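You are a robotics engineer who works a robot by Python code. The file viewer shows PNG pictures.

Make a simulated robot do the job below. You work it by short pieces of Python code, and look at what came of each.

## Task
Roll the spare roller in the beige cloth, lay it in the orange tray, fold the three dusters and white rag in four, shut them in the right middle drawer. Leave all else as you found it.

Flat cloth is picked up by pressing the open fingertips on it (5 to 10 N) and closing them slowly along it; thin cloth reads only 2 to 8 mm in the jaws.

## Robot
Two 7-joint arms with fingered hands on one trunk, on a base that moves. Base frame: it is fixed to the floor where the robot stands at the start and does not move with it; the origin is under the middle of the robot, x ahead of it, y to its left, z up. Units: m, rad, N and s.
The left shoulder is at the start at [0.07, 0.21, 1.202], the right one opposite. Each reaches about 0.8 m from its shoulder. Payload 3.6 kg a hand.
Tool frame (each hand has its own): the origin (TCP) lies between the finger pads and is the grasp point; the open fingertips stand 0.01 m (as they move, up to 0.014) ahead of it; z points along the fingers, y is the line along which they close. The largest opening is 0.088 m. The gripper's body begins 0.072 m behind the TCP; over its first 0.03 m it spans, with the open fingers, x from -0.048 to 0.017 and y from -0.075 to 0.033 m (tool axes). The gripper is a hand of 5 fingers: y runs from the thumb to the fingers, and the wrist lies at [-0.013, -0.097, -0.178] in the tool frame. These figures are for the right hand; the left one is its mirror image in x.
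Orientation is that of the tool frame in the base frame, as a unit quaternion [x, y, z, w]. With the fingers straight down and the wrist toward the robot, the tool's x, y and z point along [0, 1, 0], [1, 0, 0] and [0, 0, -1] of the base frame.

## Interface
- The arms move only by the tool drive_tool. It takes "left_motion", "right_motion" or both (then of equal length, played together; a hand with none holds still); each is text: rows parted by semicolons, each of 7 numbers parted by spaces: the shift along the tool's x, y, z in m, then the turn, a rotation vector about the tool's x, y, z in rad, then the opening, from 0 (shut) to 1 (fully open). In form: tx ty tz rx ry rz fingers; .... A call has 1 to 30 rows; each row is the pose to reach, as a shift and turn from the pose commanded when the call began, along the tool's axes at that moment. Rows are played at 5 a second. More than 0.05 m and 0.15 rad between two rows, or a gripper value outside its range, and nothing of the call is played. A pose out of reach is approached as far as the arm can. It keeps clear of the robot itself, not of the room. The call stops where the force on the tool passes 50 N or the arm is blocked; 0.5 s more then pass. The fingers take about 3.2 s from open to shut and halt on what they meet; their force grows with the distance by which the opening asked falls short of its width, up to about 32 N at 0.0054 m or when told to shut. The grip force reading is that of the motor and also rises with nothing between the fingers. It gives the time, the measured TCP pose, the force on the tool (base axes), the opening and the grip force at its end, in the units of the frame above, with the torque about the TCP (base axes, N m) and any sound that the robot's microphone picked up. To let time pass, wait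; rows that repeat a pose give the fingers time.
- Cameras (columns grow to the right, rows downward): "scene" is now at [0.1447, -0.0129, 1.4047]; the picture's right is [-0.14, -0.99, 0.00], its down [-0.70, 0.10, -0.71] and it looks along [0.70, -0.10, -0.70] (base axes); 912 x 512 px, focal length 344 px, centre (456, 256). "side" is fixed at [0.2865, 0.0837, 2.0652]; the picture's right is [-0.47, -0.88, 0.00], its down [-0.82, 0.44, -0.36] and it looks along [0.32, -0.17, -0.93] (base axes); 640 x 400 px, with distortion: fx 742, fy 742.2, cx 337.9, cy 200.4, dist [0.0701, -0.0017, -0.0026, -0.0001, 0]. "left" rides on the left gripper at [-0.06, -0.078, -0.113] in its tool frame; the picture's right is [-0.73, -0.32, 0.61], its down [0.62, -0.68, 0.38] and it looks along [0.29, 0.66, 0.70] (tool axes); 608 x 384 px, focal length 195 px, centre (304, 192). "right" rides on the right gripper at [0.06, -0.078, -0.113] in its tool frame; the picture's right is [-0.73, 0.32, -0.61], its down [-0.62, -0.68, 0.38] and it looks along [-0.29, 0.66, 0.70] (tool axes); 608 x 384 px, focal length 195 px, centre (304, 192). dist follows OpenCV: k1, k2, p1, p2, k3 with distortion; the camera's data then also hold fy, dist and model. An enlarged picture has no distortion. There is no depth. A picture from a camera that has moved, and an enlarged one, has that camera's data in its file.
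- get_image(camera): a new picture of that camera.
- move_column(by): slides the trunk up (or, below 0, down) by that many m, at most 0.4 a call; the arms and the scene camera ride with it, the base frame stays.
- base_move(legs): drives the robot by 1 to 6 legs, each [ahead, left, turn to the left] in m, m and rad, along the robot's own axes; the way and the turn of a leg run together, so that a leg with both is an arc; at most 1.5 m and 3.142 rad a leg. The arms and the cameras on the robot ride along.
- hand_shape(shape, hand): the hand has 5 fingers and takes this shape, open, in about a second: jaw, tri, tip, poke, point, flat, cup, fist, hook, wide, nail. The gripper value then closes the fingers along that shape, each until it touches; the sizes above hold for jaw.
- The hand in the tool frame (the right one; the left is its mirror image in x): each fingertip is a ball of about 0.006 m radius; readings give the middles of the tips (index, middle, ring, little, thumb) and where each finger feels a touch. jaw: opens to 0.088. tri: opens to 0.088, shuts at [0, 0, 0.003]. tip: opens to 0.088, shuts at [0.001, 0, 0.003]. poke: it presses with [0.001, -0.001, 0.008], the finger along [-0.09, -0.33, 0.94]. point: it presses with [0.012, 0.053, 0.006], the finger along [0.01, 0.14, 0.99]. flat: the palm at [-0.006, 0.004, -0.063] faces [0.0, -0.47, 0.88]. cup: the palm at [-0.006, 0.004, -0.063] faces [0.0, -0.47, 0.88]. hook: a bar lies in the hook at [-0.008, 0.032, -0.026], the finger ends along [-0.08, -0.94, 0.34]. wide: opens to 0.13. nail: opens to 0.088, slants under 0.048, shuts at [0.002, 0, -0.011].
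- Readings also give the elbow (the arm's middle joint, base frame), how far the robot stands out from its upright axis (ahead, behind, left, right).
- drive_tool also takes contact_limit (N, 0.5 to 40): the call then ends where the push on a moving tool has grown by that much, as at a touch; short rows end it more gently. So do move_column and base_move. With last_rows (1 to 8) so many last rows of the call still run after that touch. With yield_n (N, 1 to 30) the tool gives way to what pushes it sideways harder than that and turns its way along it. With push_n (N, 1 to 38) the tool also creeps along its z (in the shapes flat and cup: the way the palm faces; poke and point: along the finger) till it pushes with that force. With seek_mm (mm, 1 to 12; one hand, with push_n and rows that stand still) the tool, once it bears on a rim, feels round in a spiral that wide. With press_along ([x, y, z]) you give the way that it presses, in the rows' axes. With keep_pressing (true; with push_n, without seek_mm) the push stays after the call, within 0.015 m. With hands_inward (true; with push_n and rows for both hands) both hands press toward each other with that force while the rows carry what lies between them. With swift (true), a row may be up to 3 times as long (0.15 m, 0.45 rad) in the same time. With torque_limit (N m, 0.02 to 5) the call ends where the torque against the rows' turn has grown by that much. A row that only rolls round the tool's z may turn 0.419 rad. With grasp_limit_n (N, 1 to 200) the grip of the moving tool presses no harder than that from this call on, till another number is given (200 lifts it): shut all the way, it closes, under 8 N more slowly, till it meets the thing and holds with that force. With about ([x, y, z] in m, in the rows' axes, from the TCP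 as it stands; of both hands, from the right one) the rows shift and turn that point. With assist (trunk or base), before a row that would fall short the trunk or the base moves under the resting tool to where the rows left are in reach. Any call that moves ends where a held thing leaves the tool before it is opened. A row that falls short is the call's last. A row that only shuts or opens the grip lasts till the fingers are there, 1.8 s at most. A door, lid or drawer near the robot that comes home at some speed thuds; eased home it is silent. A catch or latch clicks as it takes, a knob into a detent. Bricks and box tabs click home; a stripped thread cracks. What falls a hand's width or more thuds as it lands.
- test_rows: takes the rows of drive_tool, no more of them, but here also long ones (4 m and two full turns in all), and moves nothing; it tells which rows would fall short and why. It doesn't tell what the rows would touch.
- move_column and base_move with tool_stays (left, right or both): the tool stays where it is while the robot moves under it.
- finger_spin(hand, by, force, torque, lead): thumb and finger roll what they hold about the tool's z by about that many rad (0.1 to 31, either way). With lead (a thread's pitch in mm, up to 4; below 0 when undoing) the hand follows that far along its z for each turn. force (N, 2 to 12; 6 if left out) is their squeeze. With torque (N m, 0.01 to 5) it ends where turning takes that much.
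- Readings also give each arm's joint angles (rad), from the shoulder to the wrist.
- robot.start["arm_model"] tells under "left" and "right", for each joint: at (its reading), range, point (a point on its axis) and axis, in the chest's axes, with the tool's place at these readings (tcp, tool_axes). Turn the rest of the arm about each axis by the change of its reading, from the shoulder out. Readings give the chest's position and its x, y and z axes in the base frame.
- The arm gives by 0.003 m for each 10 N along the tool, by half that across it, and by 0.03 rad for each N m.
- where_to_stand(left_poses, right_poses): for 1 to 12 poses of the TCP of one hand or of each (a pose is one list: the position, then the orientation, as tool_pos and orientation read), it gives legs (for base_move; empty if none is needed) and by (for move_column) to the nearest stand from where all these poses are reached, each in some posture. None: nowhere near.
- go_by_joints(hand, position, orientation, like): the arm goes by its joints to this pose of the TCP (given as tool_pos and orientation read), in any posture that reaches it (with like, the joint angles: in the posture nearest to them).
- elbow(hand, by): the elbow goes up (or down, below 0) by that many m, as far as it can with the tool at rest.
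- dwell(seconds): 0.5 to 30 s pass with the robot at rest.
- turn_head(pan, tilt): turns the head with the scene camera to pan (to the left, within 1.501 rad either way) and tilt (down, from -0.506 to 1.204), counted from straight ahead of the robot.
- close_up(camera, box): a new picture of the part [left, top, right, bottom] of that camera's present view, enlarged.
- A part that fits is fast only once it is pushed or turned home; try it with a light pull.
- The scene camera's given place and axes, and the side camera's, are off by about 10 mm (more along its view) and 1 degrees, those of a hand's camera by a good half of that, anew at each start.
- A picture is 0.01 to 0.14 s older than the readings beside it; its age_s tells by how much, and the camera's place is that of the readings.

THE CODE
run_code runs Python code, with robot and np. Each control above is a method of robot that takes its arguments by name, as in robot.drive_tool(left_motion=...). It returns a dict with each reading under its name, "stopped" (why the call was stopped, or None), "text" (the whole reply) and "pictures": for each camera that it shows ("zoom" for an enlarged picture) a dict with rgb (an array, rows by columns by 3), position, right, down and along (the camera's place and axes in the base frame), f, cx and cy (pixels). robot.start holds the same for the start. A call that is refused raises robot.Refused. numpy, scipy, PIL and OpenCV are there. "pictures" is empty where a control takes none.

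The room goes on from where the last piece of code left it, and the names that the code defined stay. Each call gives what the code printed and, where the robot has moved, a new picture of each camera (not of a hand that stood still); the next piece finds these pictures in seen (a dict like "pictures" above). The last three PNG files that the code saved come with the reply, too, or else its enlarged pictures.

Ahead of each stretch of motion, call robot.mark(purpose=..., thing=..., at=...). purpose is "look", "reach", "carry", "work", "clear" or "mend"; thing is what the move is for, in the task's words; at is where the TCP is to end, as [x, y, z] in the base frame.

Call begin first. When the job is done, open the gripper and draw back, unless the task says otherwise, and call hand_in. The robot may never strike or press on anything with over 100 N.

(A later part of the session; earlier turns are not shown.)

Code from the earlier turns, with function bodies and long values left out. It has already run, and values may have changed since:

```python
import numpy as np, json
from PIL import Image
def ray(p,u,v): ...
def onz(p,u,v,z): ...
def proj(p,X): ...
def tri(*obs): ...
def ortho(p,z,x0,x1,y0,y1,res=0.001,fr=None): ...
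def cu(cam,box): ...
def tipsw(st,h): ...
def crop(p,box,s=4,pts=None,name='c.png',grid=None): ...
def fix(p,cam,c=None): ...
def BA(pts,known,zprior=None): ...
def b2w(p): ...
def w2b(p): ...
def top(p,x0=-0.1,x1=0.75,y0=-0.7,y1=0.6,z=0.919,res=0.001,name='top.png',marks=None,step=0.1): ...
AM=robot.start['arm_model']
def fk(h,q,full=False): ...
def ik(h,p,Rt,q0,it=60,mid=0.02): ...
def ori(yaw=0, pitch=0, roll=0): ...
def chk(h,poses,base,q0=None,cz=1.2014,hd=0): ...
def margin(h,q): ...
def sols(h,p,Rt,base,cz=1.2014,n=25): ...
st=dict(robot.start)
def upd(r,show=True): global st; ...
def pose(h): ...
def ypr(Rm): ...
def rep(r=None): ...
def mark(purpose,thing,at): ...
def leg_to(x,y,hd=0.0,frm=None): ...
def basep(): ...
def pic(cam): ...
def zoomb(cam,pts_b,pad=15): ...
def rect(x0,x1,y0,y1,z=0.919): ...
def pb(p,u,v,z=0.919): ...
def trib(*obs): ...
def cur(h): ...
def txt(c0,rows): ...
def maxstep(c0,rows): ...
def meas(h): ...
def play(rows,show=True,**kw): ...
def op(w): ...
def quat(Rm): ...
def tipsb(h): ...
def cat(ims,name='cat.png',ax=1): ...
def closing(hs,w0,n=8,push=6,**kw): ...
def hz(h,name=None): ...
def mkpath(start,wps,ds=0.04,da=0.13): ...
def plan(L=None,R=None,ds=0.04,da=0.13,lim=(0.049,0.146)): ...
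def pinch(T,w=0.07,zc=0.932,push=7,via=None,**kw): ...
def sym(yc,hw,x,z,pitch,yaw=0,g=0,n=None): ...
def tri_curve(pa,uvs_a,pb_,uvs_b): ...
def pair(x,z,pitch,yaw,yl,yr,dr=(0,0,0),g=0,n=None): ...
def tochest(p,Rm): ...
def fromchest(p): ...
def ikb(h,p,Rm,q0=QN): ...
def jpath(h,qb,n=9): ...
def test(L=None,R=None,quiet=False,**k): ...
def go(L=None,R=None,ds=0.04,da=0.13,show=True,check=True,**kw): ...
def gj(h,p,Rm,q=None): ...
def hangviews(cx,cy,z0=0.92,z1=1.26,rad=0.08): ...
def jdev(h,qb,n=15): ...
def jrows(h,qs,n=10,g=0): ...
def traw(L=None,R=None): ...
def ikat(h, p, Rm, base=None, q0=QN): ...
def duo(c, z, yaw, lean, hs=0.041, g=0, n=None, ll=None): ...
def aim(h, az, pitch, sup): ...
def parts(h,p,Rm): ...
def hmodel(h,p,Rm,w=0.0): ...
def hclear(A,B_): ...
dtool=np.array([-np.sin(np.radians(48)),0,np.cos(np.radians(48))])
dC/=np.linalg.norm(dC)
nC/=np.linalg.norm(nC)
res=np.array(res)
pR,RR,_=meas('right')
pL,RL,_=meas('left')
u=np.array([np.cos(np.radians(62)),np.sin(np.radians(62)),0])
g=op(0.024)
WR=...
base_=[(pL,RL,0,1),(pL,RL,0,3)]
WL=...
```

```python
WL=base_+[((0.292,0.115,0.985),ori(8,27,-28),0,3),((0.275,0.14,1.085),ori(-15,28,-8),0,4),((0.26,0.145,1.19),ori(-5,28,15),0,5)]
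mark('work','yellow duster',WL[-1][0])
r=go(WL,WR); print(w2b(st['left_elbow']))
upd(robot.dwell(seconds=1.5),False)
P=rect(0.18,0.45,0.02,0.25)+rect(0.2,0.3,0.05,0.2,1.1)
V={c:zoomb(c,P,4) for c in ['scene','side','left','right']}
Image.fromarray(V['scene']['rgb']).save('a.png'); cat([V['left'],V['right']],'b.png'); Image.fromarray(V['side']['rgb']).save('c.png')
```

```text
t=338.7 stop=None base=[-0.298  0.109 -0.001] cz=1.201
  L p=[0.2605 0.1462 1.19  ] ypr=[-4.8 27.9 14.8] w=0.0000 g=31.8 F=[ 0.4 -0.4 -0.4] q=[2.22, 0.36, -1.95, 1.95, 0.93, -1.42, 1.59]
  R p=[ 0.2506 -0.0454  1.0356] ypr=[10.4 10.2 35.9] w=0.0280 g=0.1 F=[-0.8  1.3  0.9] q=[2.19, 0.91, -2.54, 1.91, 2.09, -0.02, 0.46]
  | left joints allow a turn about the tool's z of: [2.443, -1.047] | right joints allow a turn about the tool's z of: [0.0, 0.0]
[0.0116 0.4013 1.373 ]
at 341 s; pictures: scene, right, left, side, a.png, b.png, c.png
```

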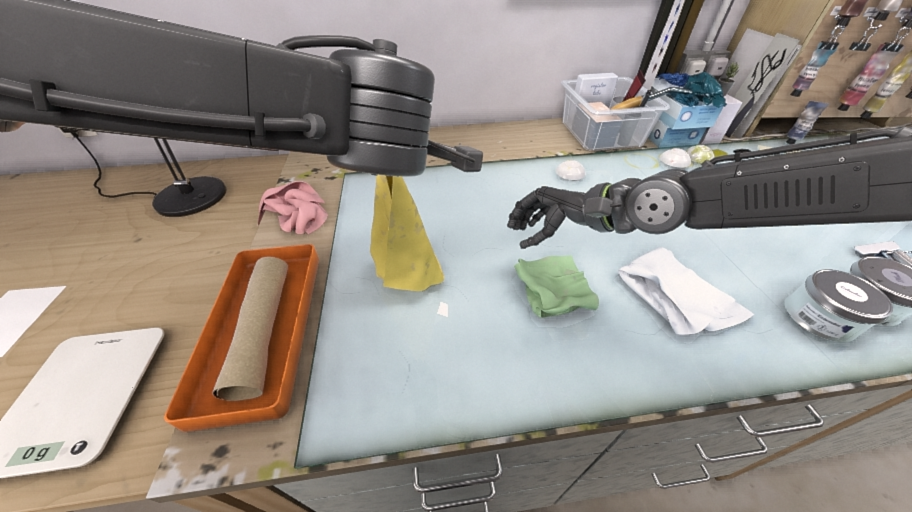

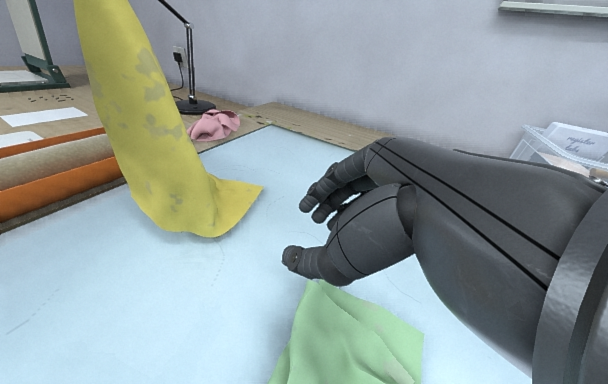

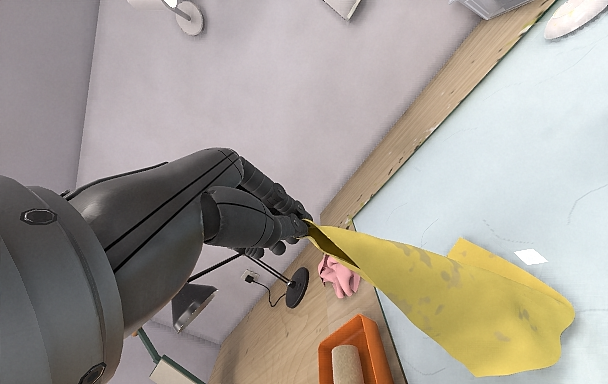

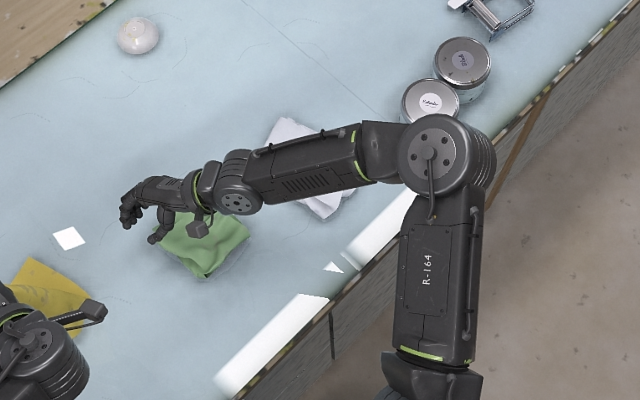

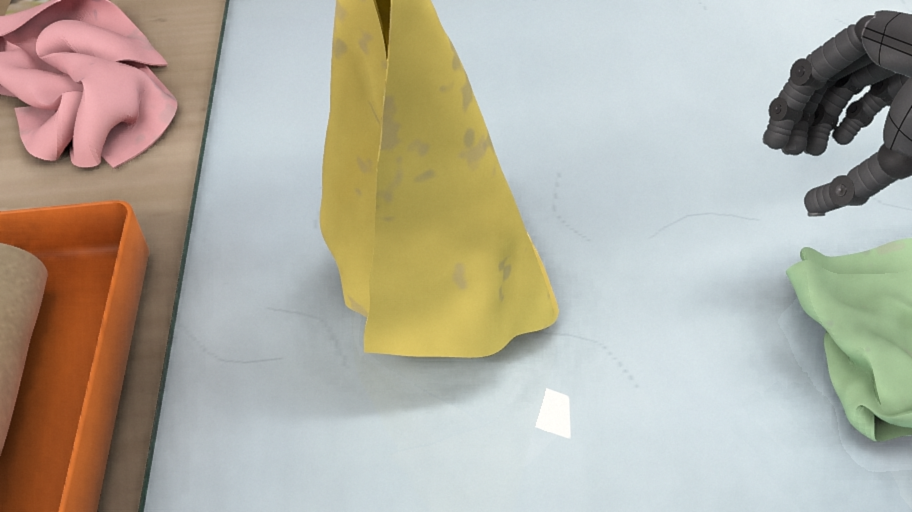

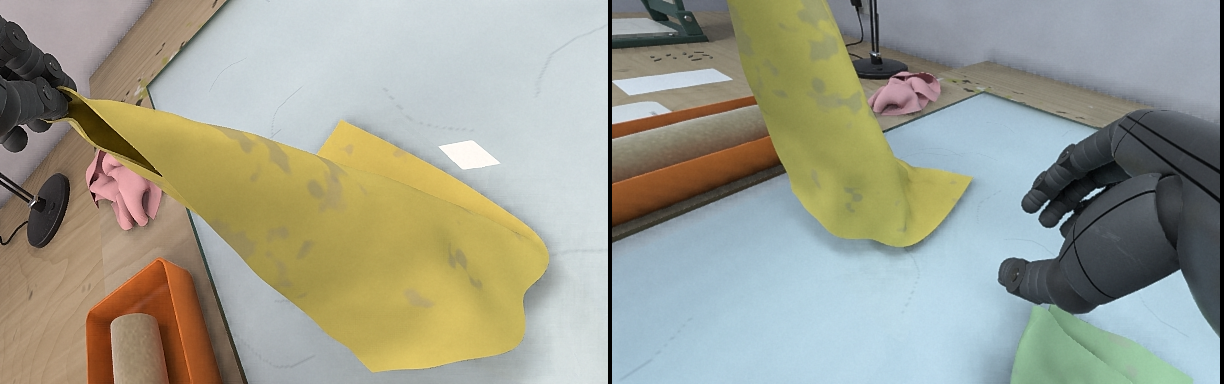

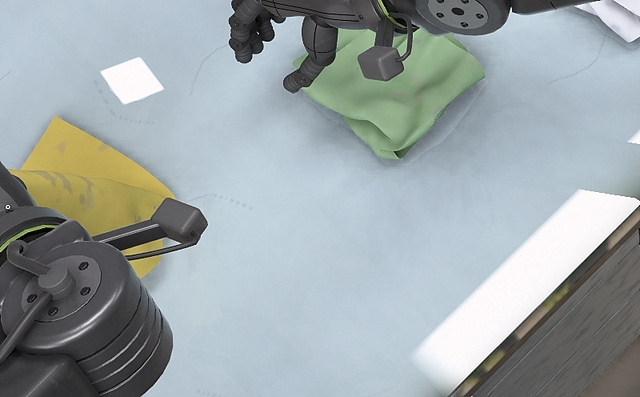

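```python
S,Lc,Rc,D_=V['scene'],V['left'],V['right'],V['side']
B,e=trib((S,365,351),(Lc,373,372)); print('B',B,e,np.linalg.norm(B-meas('left')[0]))
print(tri_curve(S,[(368,315),(371,260),(376,200),(381,130),(386,60)],Lc,[(373,372),(350,345),(320,312),(260,272),(200,215),(160,175),(110,122)]))
print(tri_curve(S,[(400,355),(440,357),(490,354),(515,335),(555,320)],Lc,[(373,372),(410,368),(460,360),(510,349),(524,330),(524,300),(548,268),(540,240)]))
print('C',trib((Lc,343,121),(Rc,360,177),(D_,57,116)))
P=rect(B[0]-0.02,B[0]+0.07,B[1]-0.04,B[1]+0.04,B[2]-0.02)+rect(B[0]-0.02,B[0]+0.07,B[1]-0.04,B[1]+0.04,B[2]+0.06)
Z={c:zoomb(c,P,3) for c in ['scene','left','right']}
Image.fromarray(Z['scene']['rgb']).save('a.png'); cat([Z['left'],Z['right']],'b.png')
```

```text
B [0.2379 0.1798 0.9526] [0.0029, 0.0029] 0.2409393775704143
[[0.2327 0.1712 0.9826 0.0001]
 [0.2436 0.1659 1.0094 0.    ]
 [0.24   0.1576 1.051  0.0001]
 [0.2372 0.1493 1.0927 0.0001]
 [0.2434 0.1429 1.124  0.0001]]
[[0.2375 0.1608 0.9441 0.0001]
 [0.2346 0.1404 0.9424 0.    ]
 [0.2374 0.1147 0.9368 0.    ]
 [0.2492 0.1005 0.9358 0.    ]
 [0.2709 0.0773 0.9194 0.0002]]
C (array([0.3924, 0.1011, 0.923 ]), [0.0007, 0.0011, 0.0017])
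at 341 s; pictures: a.png, b.png
```

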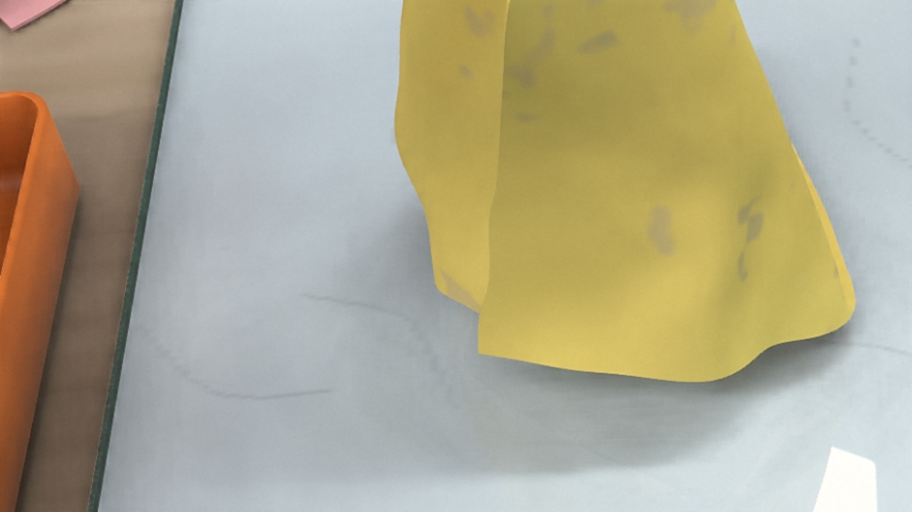

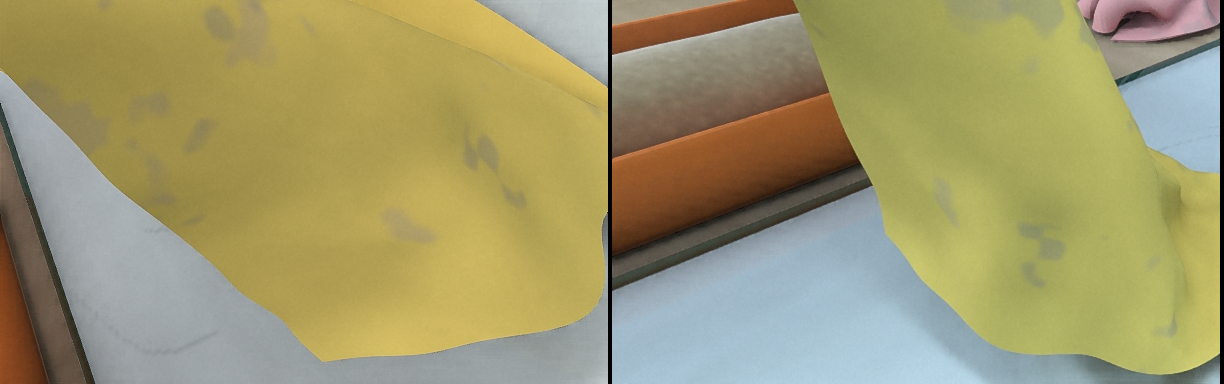

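```python
qR=np.array(st['right_joint angles']); print(AM['right']['range'])
m=np.array([1.0,0,0]); dgB=np.array([0,-0.7,0.7]); res=[]
seeds=[qR,np.array([1.3,0.4,-1.5,1.4,0.5,-0.8,-1.5]),np.array([1.3,0.4,-1.5,1.4,-1.0,0.8,0.0]),np.array([1.0,0.3,-1.0,1.4,2.0,-0.8,-2.4]),np.array([1.0,0.3,-1.0,1.4,-1.5,-0.8,-2.0])]
for pos in [(0.24,0.168,0.967),(0.30,0.10,1.04)]:
  for az in range(-60,41,20):
    for pit in range(50,131,20):
        for sup in (-180,-150,-120,-90,-60,150):
            o=aim('right',az,pit,sup)
            if o[:,1]@m<0.5: continue
            M=hmodel('right',pos,o,0.026); zmin=(M[0][:,2]-M[1]).min()
            if zmin<0.925: continue
            for s_ in seeds:
                q,ep,er=ikb('right',pos,o,s_)
                if ep<1e-3 and er<5e-3:
                    el=fromchest(fk('right',q,True)[2][3]); res.append((pos[2],az,pit,sup,o[:,1]@m,o[:,2]@dgB,zmin,el[2],*q)); break
res=np.array(res); np.set_printoptions(linewidth=200); print(res.round(2))
```

```text
[[-1.15192, 2.96706], [-0.40143, 2.56563], [-2.56563, 2.56563], [0.03491, 2.51327], [-2.86234, 2.86234], [-1.41372, 1.41372], [-3.00197, 3.00197]]
[[   0.97  -60.     50.   -120.      0.59    0.01    0.95    1.25    1.78   -0.1    -2.05    1.48    1.08   -1.26    0.48]
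 [   0.97  -60.     50.    -90.      0.87    0.01    0.95    1.27    1.86   -0.26   -2.24    1.51    0.97   -1.38    1.16]
 [   0.97  -40.     50.    -90.      0.64   -0.11    0.95    0.94    0.41   -0.25   -0.73    1.74   -0.52   -1.37   -0.51]
 [   0.97  -40.     50.    -60.      0.8    -0.11    0.95    0.94    0.45   -0.17   -0.91    1.67    2.31    1.36   -2.93]
 [   0.97  -40.     70.    -90.      0.64    0.18    0.93    0.93    0.34   -0.21   -0.85    1.68   -0.86   -1.19   -0.47]
 [   0.97  -40.     90.   -120.      0.56    0.45    0.93    0.93    0.33   -0.28   -0.85    1.56   -0.97   -1.24   -1.03]
 [   0.97  -20.     50.    -60.      0.6    -0.27    0.95    0.99    0.78    0.21   -1.25    1.86    2.81    1.3    -2.73]
 [   1.04  -60.     50.   -120.      0.59    0.01    1.02    1.28    1.89    0.11   -1.99    1.47    1.16   -1.2     0.22]
 [   1.04  -60.     50.    -90.      0.87    0.01    1.03    1.3     1.95    0.01   -2.16    1.56    0.94   -1.31    0.94]
 [   1.04  -60.     70.   -120.      0.66    0.33    1.02    1.29    1.93   -0.09   -2.18    1.44    1.06   -1.34    0.28]
 [   1.04  -60.     70.    -90.      0.87    0.33    1.      0.98    0.57   -0.36   -0.6     1.5    -1.     -1.36   -0.49]
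 [   1.04  -60.     70.    -60.      0.84    0.33    0.97    0.97    0.55   -0.33   -0.7     1.39    1.81    1.32   -2.97]
 [   1.04  -60.     90.    -90.      0.87    0.61    0.96    0.96    0.53   -0.29   -0.72    1.4    -1.27   -1.25   -0.43]
 [   1.04  -60.    110.   -120.      0.84    0.81    0.97    0.97    0.55   -0.36   -0.69    1.25   -1.36   -1.31   -0.95]
 [   1.04  -40.     50.    -90.      0.64   -0.11    1.03    1.22    1.66    0.32   -1.79    1.76    0.55   -1.28    0.53]
 [   1.04  -40.     50.    -60.      0.8    -0.11    1.02    0.96    0.53   -0.2    -0.6     1.75   -0.68   -1.28   -0.12]
 [   1.04  -40.     70.    -90.      0.64    0.18    1.      0.95    0.53   -0.13   -0.67    1.77   -0.58   -1.24   -0.69]
 [   1.04  -40.     70.    -60.      0.69    0.18    0.97    0.97    0.67    0.06   -0.98    1.7     2.31    1.31   -2.95]
 [   1.04  -40.     90.   -120.      0.56    0.45    1.      0.95    0.5    -0.21   -0.67    1.69   -0.72   -1.27   -1.27]
 [   1.04  -40.     90.    -90.      0.64    0.45    0.96    0.94    0.48   -0.04   -0.8     1.71   -0.9    -1.05   -0.57]
 [   1.04  -40.    110.   -150.      0.55    0.66    0.98    0.96    0.49   -0.32   -0.67    1.46   -1.09   -1.3    -1.63]
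 [   1.04  -40.    110.   -120.      0.69    0.66    0.97    0.94    0.47   -0.11   -0.79    1.6    -1.04   -1.09   -1.11]
 [   1.04  -40.    130.   -150.      0.75    0.79    0.95    0.95    0.46   -0.26   -0.71    1.32    1.67    1.15    1.74]
 [   1.04  -20.     50.    -60.      0.6    -0.27    1.02    0.98    0.7     0.2    -0.8     1.9    -0.13   -1.2    -0.03]
 [   1.04  -20.    130.   -180.      0.6     0.63    0.95    0.94    0.41   -0.23   -0.7     1.42    1.77    1.11    1.25]
 [   1.04  -20.    130.   -150.      0.69    0.63    0.95    0.92    0.37   -0.06   -0.73    1.61    1.95    0.83    1.61]
 [   1.04    0.    130.   -180.      0.64    0.45    0.95    0.92    0.38    0.02   -0.75    1.68    2.12    0.85    1.13]
 [   1.04    0.    130.   -150.      0.56    0.45    0.95    0.93    0.43    0.23   -0.82    1.75    2.3     0.59    1.59]
 [   1.04    0.    130.    150.      0.56    0.45    0.94    0.93    0.38   -0.16   -0.71    1.47    1.74    1.05    0.91]
 [   1.04   20.    130.   -180.      0.6     0.27    0.95    0.97    0.6     0.4    -1.02    1.79    2.43    0.7     1.35]
 [   1.04   20.    130.    150.      0.69    0.27    0.94    0.93    0.41    0.12   -0.8     1.68    2.08    0.82    0.88]
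 [   1.04   40.    110.    150.      0.55   -0.18    0.96    1.11    1.24    0.6    -1.66    1.9    -0.2    -0.94   -2.02]
 [   1.04   40.    130.    150.      0.75    0.11    0.94    0.98    0.64    0.46   -1.08    1.74    2.27    0.64    1.17]]
at 341 s; pictures: none, as the robot has not moved
```

```python
g=op(0.028)
pL,RL,_=meas('left')
for yaw,pit,rol in [(45,0,-50),(40,0,-50),(50,0,-55),(40,-10,-45),(35,-15,-40)]:
    oB=ori(yaw,pit,rol); pB=np.array([0.238,0.166,0.964])
    WR=[((0.19,0.06,1.01),ori(30,5,-5),g),((0.195,0.185,0.972),oB,g),(pB+[0,0.022,0],oB,g),(pB,oB,g),((0.18,0.10,1.0),ori(95,-25,-25),0),((0.19,0.0,1.08),ori(140,-45,-5),0),((0.2,-0.05,1.15),ori(160,-62,0),0)]
    print(yaw,pit,rol,round(oB[0,1],2)); test(None,WR)
```

```text
45 0 -50 0.71
36 rows: right hand would fall short: row 14, 15, 16, 17, 18, 23, 24, 25, 26, 27, 28, 29, 30 (row 14: the arm would meet the other arm; short by 0.02 m and 0.0 rad; another posture of the arm reaches the last pose; with assist the robot looks for a place from which the rows are in reach)
40 0 -50 0.77
37 rows: right hand would fall short: row 13, 14, 15, 16, 17, 18, 19, 20, 21, 22, 23, 24, 25, 26, 27, 28, 29, 30 (row 13: the arm would meet the other arm; short by 0.008 m and 0.0 rad; another posture of the arm reaches the last pose; with assist the robot looks for a place from which the rows are in reach)
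50 0 -55 0.64
37 rows: right hand would fall short: row 23, 24, 25, 26, 27, 28, 29, 30 (row 23: the arm would meet the other arm; short by 0.015 m and 0.122 rad; another posture of the arm reaches the last pose; with assist the robot looks for a place from which the rows are in reach)
40 -10 -45 0.75
35 rows: right hand would fall short: row 10, 11, 12, 22, 23, 24, 25, 26, 27, 28, 29, 30 (row 10: the arm would meet the other arm; short by 0.016 m and 0.087 rad; another posture of the arm reaches the last pose; with assist the robot looks for a place from which the rows are in reach)
35 -15 -40 0.79
36 rows: right hand would fall short: row 9, 10, 11, 12, 13, 23, 24, 25, 26, 27, 28, 29, 30 (row 9: the arm would meet the other arm; short by 0.021 m and 0.122 rad; another posture of the arm reaches the last pose; with assist the robot looks for a place from which the rows are in reach)
at 341 s; pictures: scene, side
```

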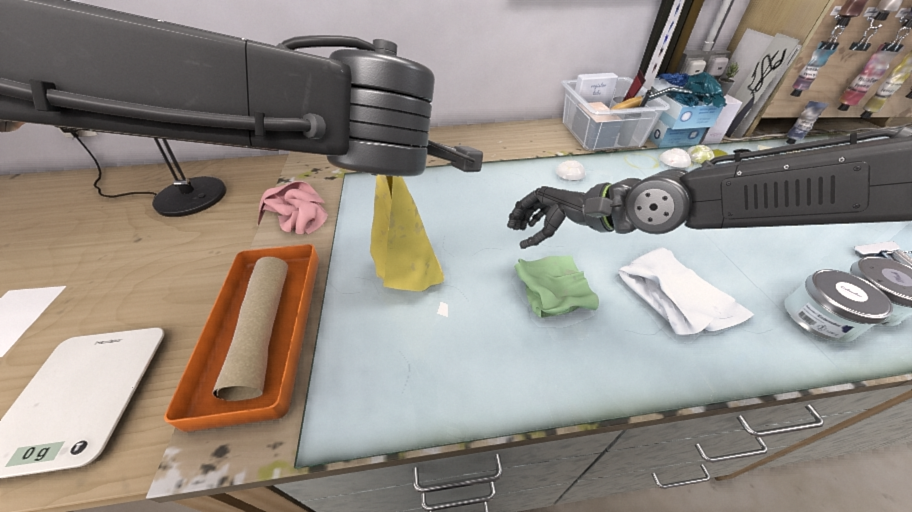

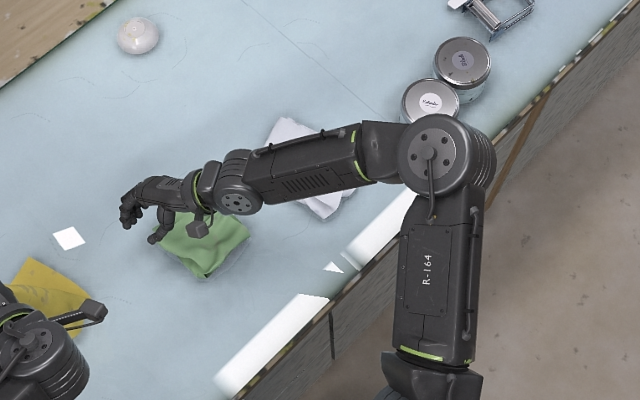

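```python
for yaw,pit,rol in [(45,0,-58),(40,0,-60),(40,5,-58),(35,0,-62)]:
    oB=ori(yaw,pit,rol); M=hmodel('right',pB,oB,0.028)
    WR=[((0.19,0.06,1.0),ori(30,10,-10),g),((0.195,0.185,0.97),oB,g),(pB+[0,0.022,0],oB,g),(pB,oB,g),((0.185,0.10,0.99),ori(85,-15,-40),0),((0.19,0.02,1.07),ori(135,-45,-10),0),((0.2,-0.03,1.15),ori(160,-62,0),0)]
    WL=[(pL,RL,0)]*4+[((0.25,0.18,1.19),ori(-25,15,0),0),((0.22,0.19,1.19),ori(-30,12,0),0),((0.2,0.19,1.17),ori(-25,12,0),0)]
    print(yaw,pit,rol,round(oB[0,1],2),round((M[0][:,2]-M[1]).min(),3)); test(WL,WR)
```

```text
45 0 -58 0.71 0.951
37 rows: every row is in reach
40 0 -60 0.77 0.948
38 rows: right hand would fall short: row 12, 13 (row 12: the arm would meet the robot's body; short by 0.004 m and 0.017 rad; another posture of the arm reaches the last pose; with assist the robot looks for a place from which the rows are in reach)
40 5 -58 0.76 0.946
38 rows: right hand would fall short: row 11, 12 (row 11: the arm would meet the robot's body; short by 0.003 m and 0.017 rad; another posture of the arm reaches the last pose; with assist the robot looks for a place from which the rows are in reach)
35 0 -62 0.82 0.944
39 rows: right hand would fall short: row 11, 12, 13, 14 (row 11: the arm would meet the other arm; short by 0.011 m and 0.07 rad; another posture of the arm reaches the last pose; with assist the robot looks for a place from which the rows are in reach)
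at 341 s; pictures: scene, side
```

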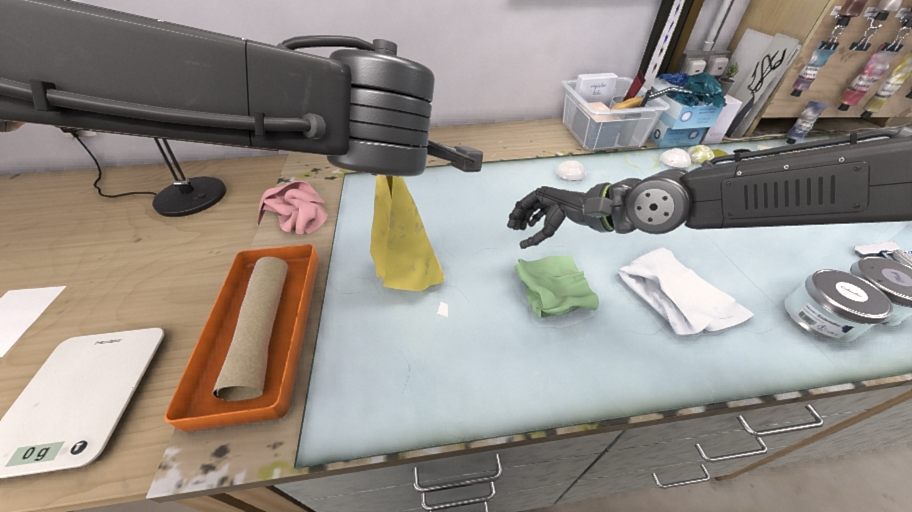

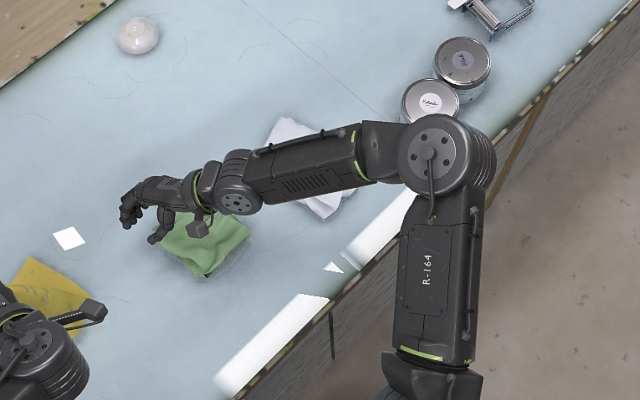

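```python
oB=ori(45,0,-58)
mark('reach','yellow duster',pB)
r=go(None,[((0.185,0.06,1.0),ori(30,10,-10),g),((0.192,0.185,0.97),oB,g)])
print(w2b(st['right_elbow']),tipsb('right'))
Z={c:zoomb(c,P,3) for c in ['scene','left']}; Z['right']=fix(cu('right',[200,130,400,300]),'right')
Image.fromarray(Z['scene']['rgb']).save('a.png'); cat([Z['left'],Z['right']],'b.png')
```

```text
t=345.1 stop=None base=[-0.298  0.11  -0.001] cz=1.201
  L p=[0.261  0.1476 1.19  ] ypr=[-4.8 27.9 14.8] w=0.0000 g=31.7 F=[ 0.9 -0.5 -0.4] q=[2.22, 0.36, -1.95, 1.95, 0.93, -1.42, 1.58]
  R p=[0.1921 0.1868 0.9705] ypr=[ 44.9  -0.1 -57.9] w=0.0280 g=0.0 F=[ 0.1 -2.3  1.1] q=[1.97, -0.34, -2.29, 1.77, 0.84, -1.41, 1.25]
  | right joints allow a turn about the tool's z of: [0.0, -0.175]
[0.0361 0.022  1.292 ] [[0.2059 0.2011 0.9644]
 [0.211  0.1963 0.976 ]
 [0.2154 0.1922 0.99  ]
 [0.2147 0.1943 1.0071]
 [0.1793 0.1714 0.9698]]
at 345 s; pictures: scene, right, side, a.png, b.png
```

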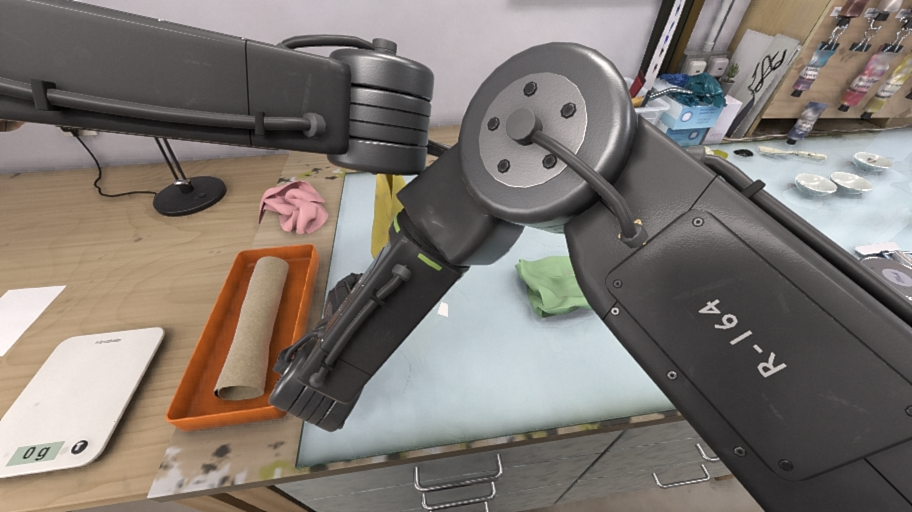

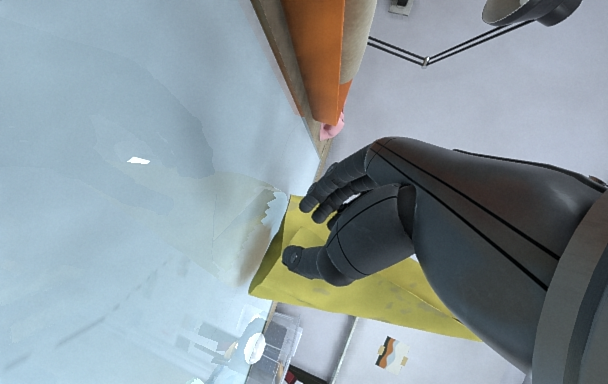

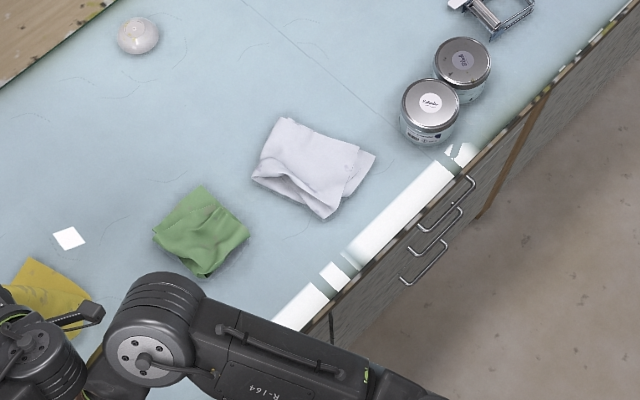

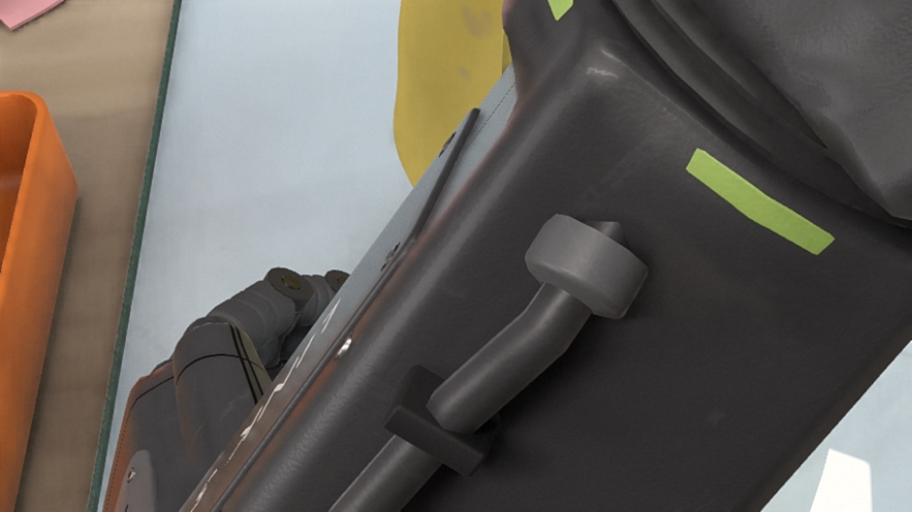

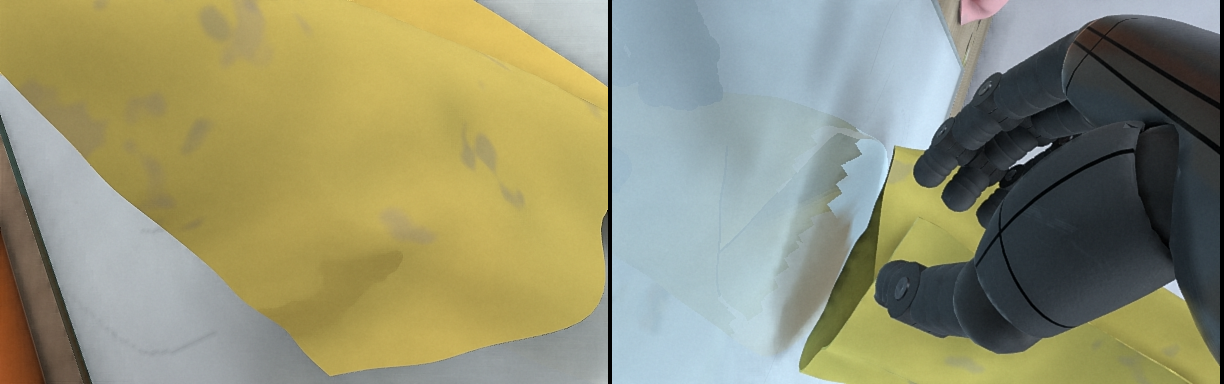

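```python
B,e=trib((Z['left'],331,376),(Z['right'],305,217)); print('B',B,e)
print(trib((S,365,351),(Z['right'],305,217)))
print(tri_curve(S,[(322,220),(330,250),(338,275),(345,303),(355,310),(366,317)],Z['right'],[(283,148),(278,170),(272,200),(268,230),(264,262)]))
print(tri_curve(Z['right'],[(305,217),(330,230),(355,250)],Z['left'],[(331,376),(285,325),(250,303),(200,250),(120,188)]))
Image.fromarray(fix(cu('right',[265,180,345,270]),'right')['rgb']).save('a.png')
```

```text
B [0.2332 0.1791 0.9633] [0.0, 0.0]
(array([0.2282, 0.178 , 0.9629]), [0.0024, 0.0024])
[[0.3596 0.198  0.9259 0.0097]
 [0.3329 0.1966 0.9289 0.0051]
 [0.3117 0.1951 0.9313 0.001 ]
 [0.2852 0.1909 0.9365 0.    ]
 [0.2773 0.1851 0.9387 0.0001]
 [0.2691 0.1787 0.941  0.    ]]
[[0.2332 0.1791 0.9633 0.    ]
 [0.2383 0.1764 0.9745 0.    ]
 [0.2364 0.1727 0.9867 0.    ]]
at 345 s; pictures: a.png
```

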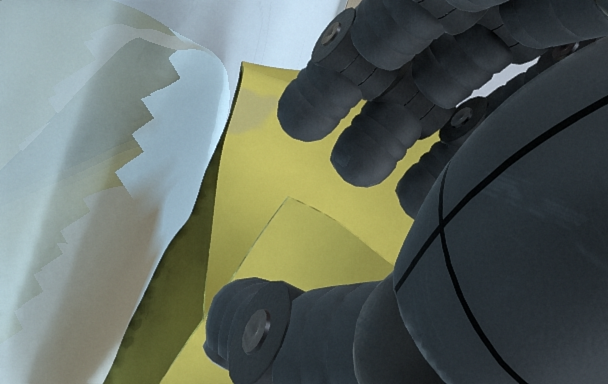

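```python
pB=np.array([0.236,0.1645,0.970])
r=go(None,[((0.233,0.181,0.970),oB,g,3),(pB,oB,g,2)],show=False)
z1=fix(cu('right',[250,170,370,280]),'right')
r=go(None,[(pB,oB,0,2)])
cat([z1,fix(cu('right',[250,170,370,280]),'right')],'a.png'); Image.fromarray(zoomb('left',P,3)['rgb']).save('b.png')
```

```text
t=348.3 stop=None base=[-0.298  0.11  -0.001] cz=1.201
  L p=[0.2611 0.1477 1.19  ] ypr=[-4.7 28.  14.7] w=0.0000 g=31.6 F=[-0.1 -0.5 -0.3] q=[2.22, 0.36, -1.95, 1.95, 0.92, -1.42, 1.58]
  R p=[0.2358 0.1643 0.97  ] ypr=[ 45.    0.1 -58.2] w=0.0056 g=0.0 F=[ 0.2 -2.1  1.3] q=[1.98, -0.3, -2.38, 1.71, 0.81, -1.28, 1.24]
  | right joints allow a turn about the tool's z of: [0.175, 0.0]
at 349 s; pictures: scene, right, side, a.png, b.png
```

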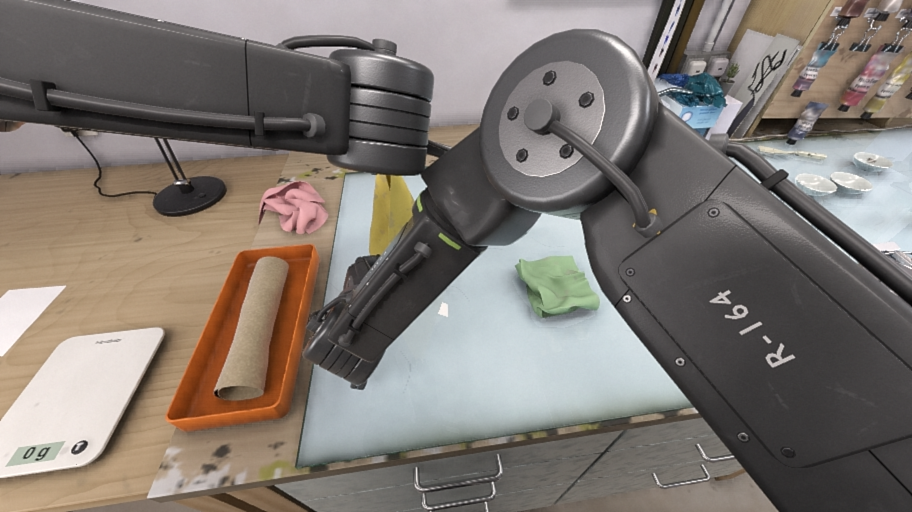

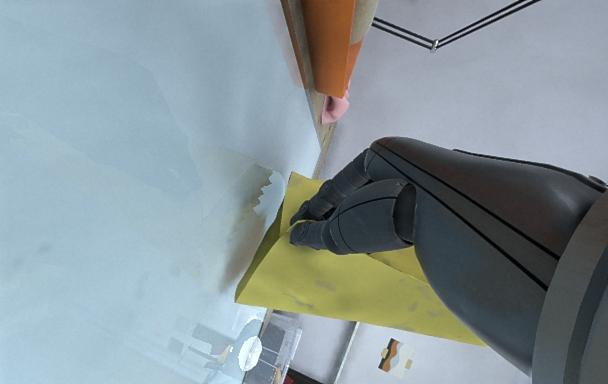

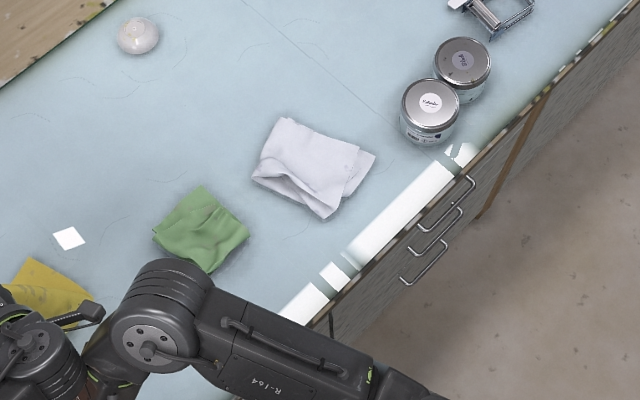

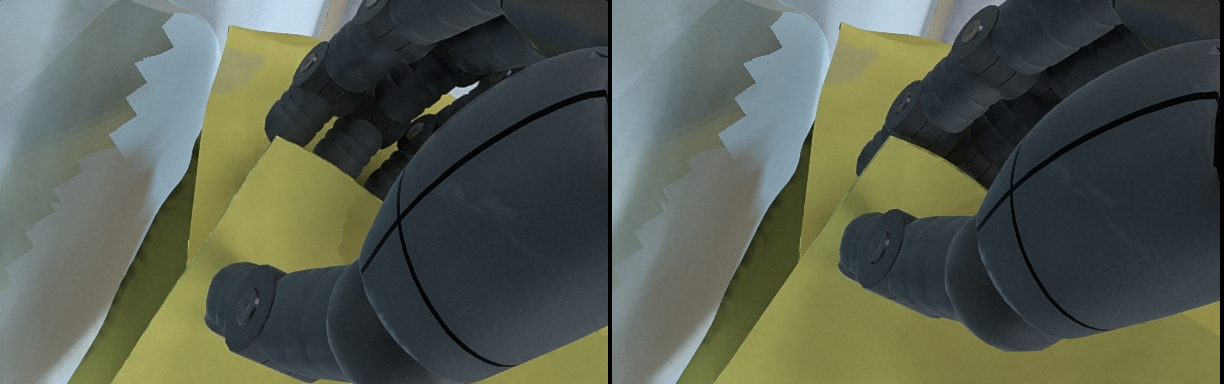

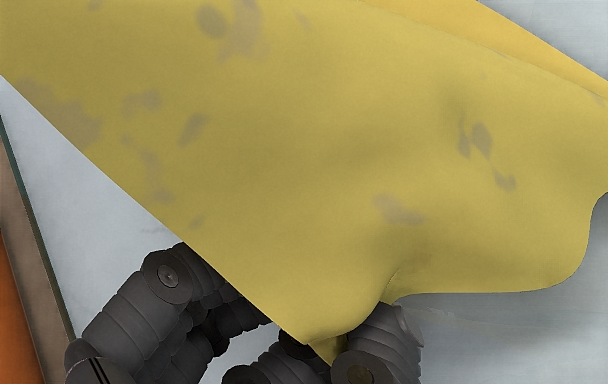

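```python
WR=[(pB,oB,0,1),((0.195,0.125,0.992),ori(80,-12,-44),0),((0.185,0.055,1.05),ori(122,-38,-18),0),((0.18,0.01,1.125),ori(150,-55,-4),0),((0.175,0.0,1.18),ori(160,-62,0),0)]
WL=[(pL,RL,0,1),((0.25,0.17,1.19),ori(-20,18,5),0),((0.22,0.20,1.195),ori(-28,14,0),0),((0.19,0.215,1.19),ori(-26,12,0),0),((0.175,0.22,1.18),ori(-22,12,0),0)]
rows=plan(WL,WR,ds=0.03,da=0.12); print([round(float(np.linalg.norm(a[0]-b[0])),3) for a,b in zip(rows['left'],rows['right'])])
if test(WL,WR):
    mark('work','yellow duster',WR[-1][0])
    r=play(rows)
    upd(robot.dwell(seconds=2),False)
    P=rect(0.1,0.28,-0.03,0.25)+rect(0.17,0.2,-0.02,0.24,1.2)
    V={c:zoomb(c,P,4) for c in ['scene','side','left']}; V['right']=pic('right')
    Image.fromarray(V['scene']['rgb']).save('a.png'); cat([V['left'],V['right']],'b.png'); Image.fromarray(V['side']['rgb']).save('c.png')
```

```text
[0.222, 0.221, 0.22, 0.218, 0.215, 0.214, 0.212, 0.21, 0.209, 0.207, 0.206, 0.206, 0.206, 0.207, 0.208, 0.209, 0.211, 0.213, 0.215, 0.216, 0.22]
21 rows: every row is in reach
t=355.1 stop=None base=[-0.298  0.11  -0.001] cz=1.201
  L p=[0.1737 0.2191 1.1801] ypr=[-22.1  11.8  -0.2] w=0.0000 g=32.1 F=[-0.2 -0.6 -0.7] q=[2.3, 0.92, -1.9, 2.22, 1.35, -1.01, 1.07]
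  R p=[ 0.1747 -0.0001  1.1798] ypr=[159.6 -62.   -0.2] w=0.0000 g=32.0 F=[-0.1 -0.9  1.8] q=[2.58, 0.39, -2.18, 2.01, 1.93, -1.2, -1.46]
  | left joints allow a turn about the tool's z of: [1.92, -1.92] | right joints allow a turn about the tool's z of: [1.571, -1.571]
at 357 s; pictures: scene, right, left, side, a.png, b.png, c.png
```

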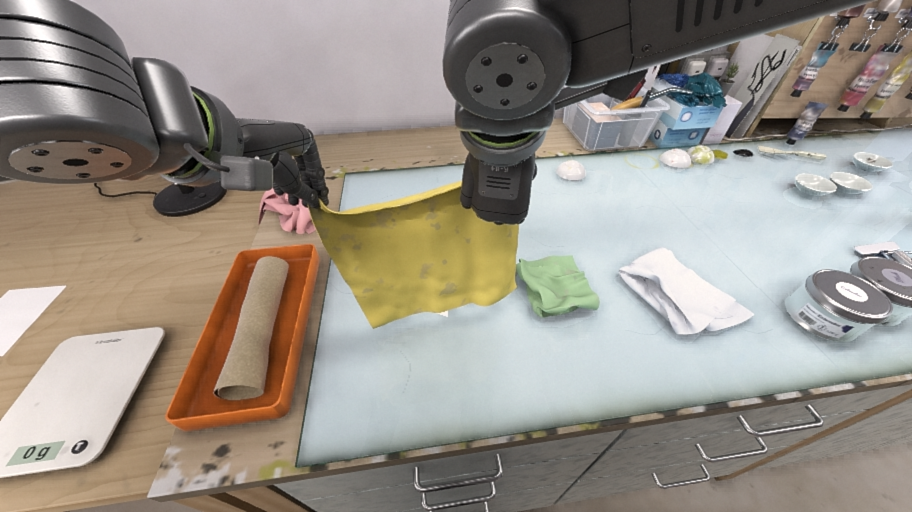

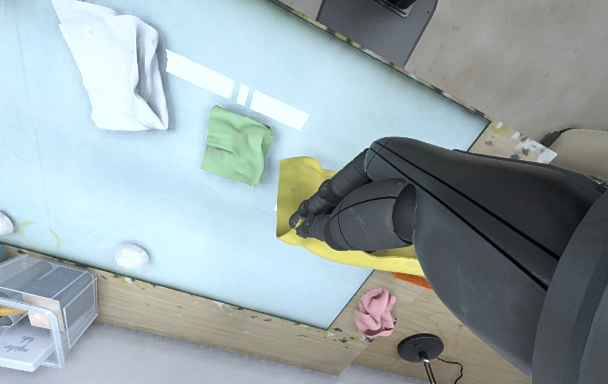

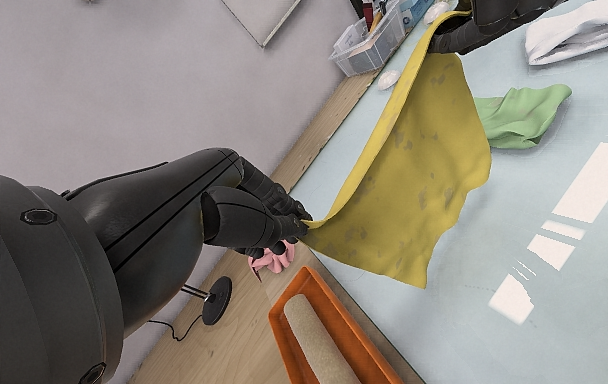

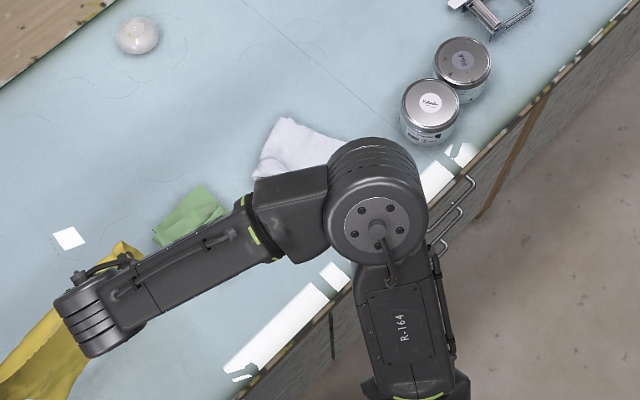

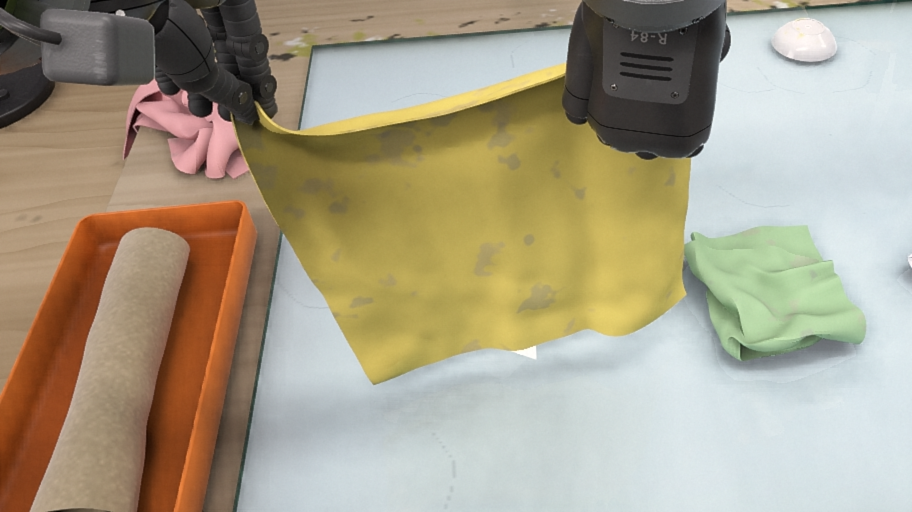

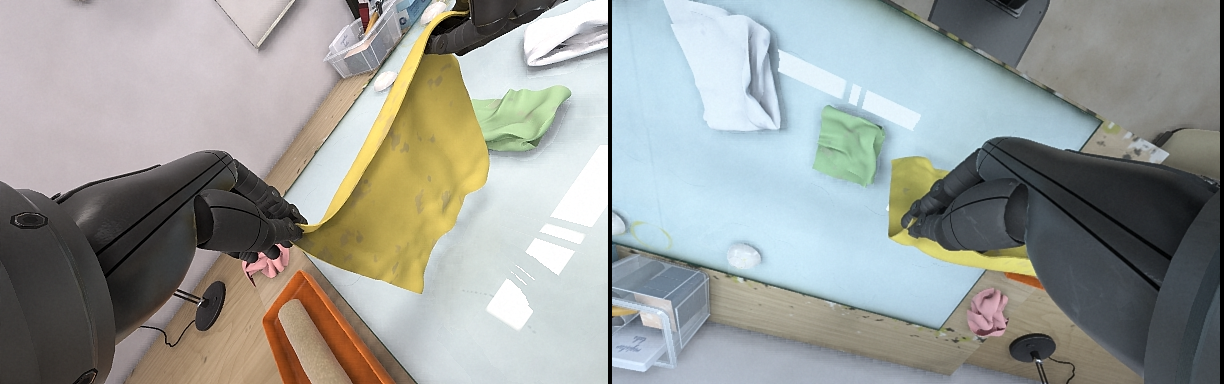

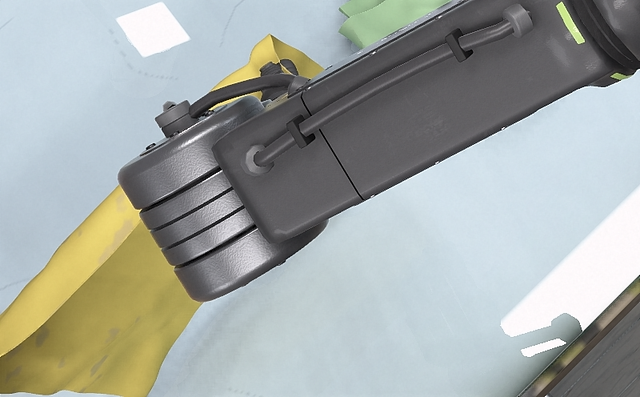

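```python
S,Lc,Rc=V['scene'],V['left'],V['right']
print('BL',trib((S,374,384),(Lc,423,293)))
print('BR',trib((S,686,292),(Lc,456,54),(Rc,279,159)))
print(tri_curve(S,[(430,367),(480,350),(540,342),(590,329),(620,335),(660,318)],Lc,[(423,293),(428,262),(440,236),(460,218),(466,195),(487,183),(488,150),(470,100),(456,54)]))
Gz=fix(cu('right',[195,95,285,195]),'right'); Pz=fix(cu('right',[345,280,405,345]),'right')
cat([Gz,Pz],'a.png'); print(w2b(Gz['position']))
Ps=zoomb('scene',rect(0.43,0.63,0.3,0.48,0.93),4); Image.fromarray(Ps['rgb']).save('b.png')
```

```text
BL (array([0.164 , 0.1954, 0.9517]), [0.0008, 0.0008])
BR (array([ 0.1593, -0.0174,  1.0989]), [0.0525, 0.0511, 0.0171])
[[ 0.1861  0.1592  0.932   0.    ]
 [ 0.1954  0.1218  0.9322  0.0004]
 [ 0.178   0.0774  0.9581  0.0003]
 [ 0.1936  0.038   0.9452  0.0001]
 [ 0.1765  0.0193  0.9568  0.    ]
 [ 0.1863 -0.0127  0.9585  0.0001]]
[ 0.0985 -0.0323  1.2922]
at 357 s; pictures: a.png, b.png
```

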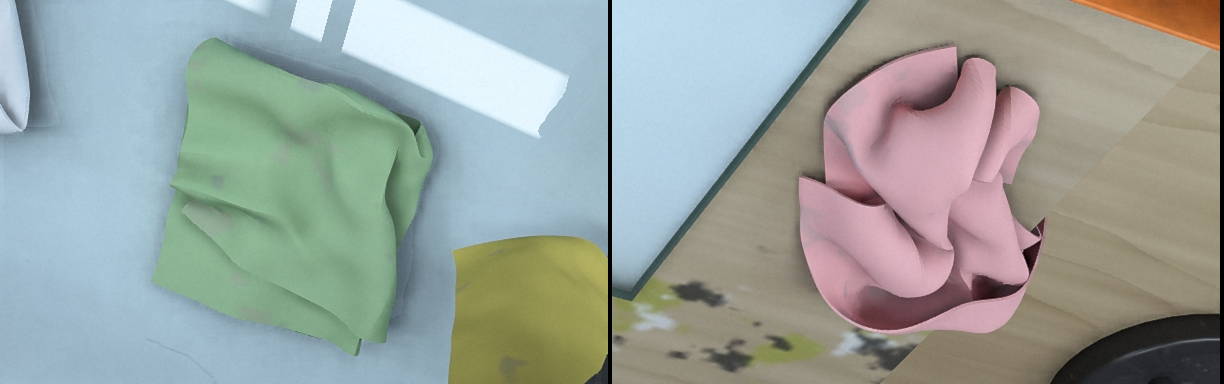

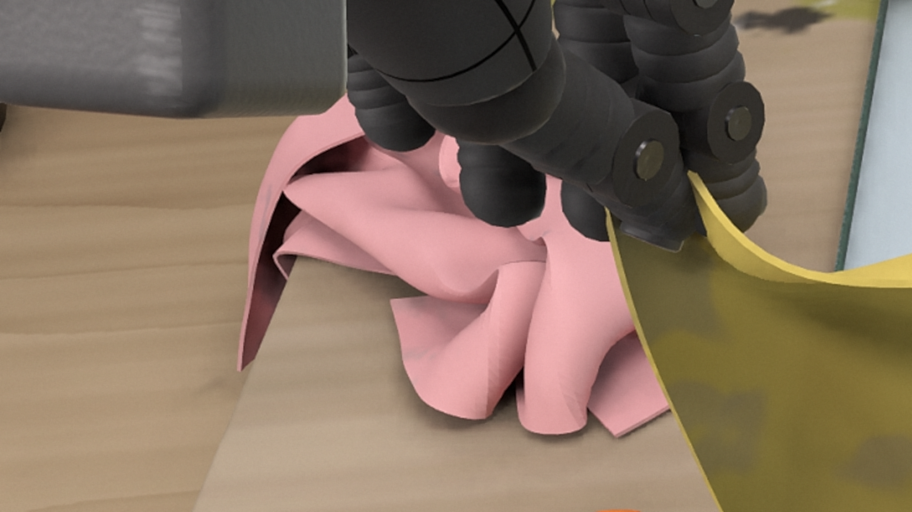

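```python
PINK={'top':Pz,'scene':Ps}
print('BR',trib((S,686,292),(Gz,453,250)))
print(tri_curve(S,[(660,318),(630,333),(600,332)],Gz,[(453,250),(500,241),(545,236),(580,241),(607,260)]))
def yp(x,z,pl,pr,yl,yr,tl=22,tr=160,n=None,dx=0,dz=0,g=0):
    t=() if n is None else (n,)
    return (np.array([x,yl,z]),ori(-tl,pl),g)+t,(np.array([x+dx,yr,z+dz]),ori(tr,pr),g)+t
yl,yr=0.232,0.012
W=[yp(0.17,1.165,10,-60,yl,yr,n=2),yp(0.20,1.14,8,-55,yl,yr,n=3),yp(0.28,1.08,5,-45,yl,yr,n=5),yp(0.36,1.02,5,-38,yl,yr,n=5)]
W2=[yp(0.29,1.028,8,-38,yl,yr,n=5),yp(0.215,0.985,26,-40,yl,yr,tl=28,n=6),yp(0.185,0.946,36,-40,yl,yr,tl=32,n=5)]
print(test([w[0] for w in W+W2],[w[1] for w in W+W2]))
```

```text
BR (array([ 0.2014, -0.0356,  0.9662]), [0.0001, 0.0001])
[[ 0.1923 -0.0149  0.9503  0.    ]
 [ 0.1788  0.0112  0.9545  0.    ]
 [ 0.1819  0.0323  0.955   0.0008]]
31 rows: every row is in reach
True
at 357 s; pictures: scene, side
```

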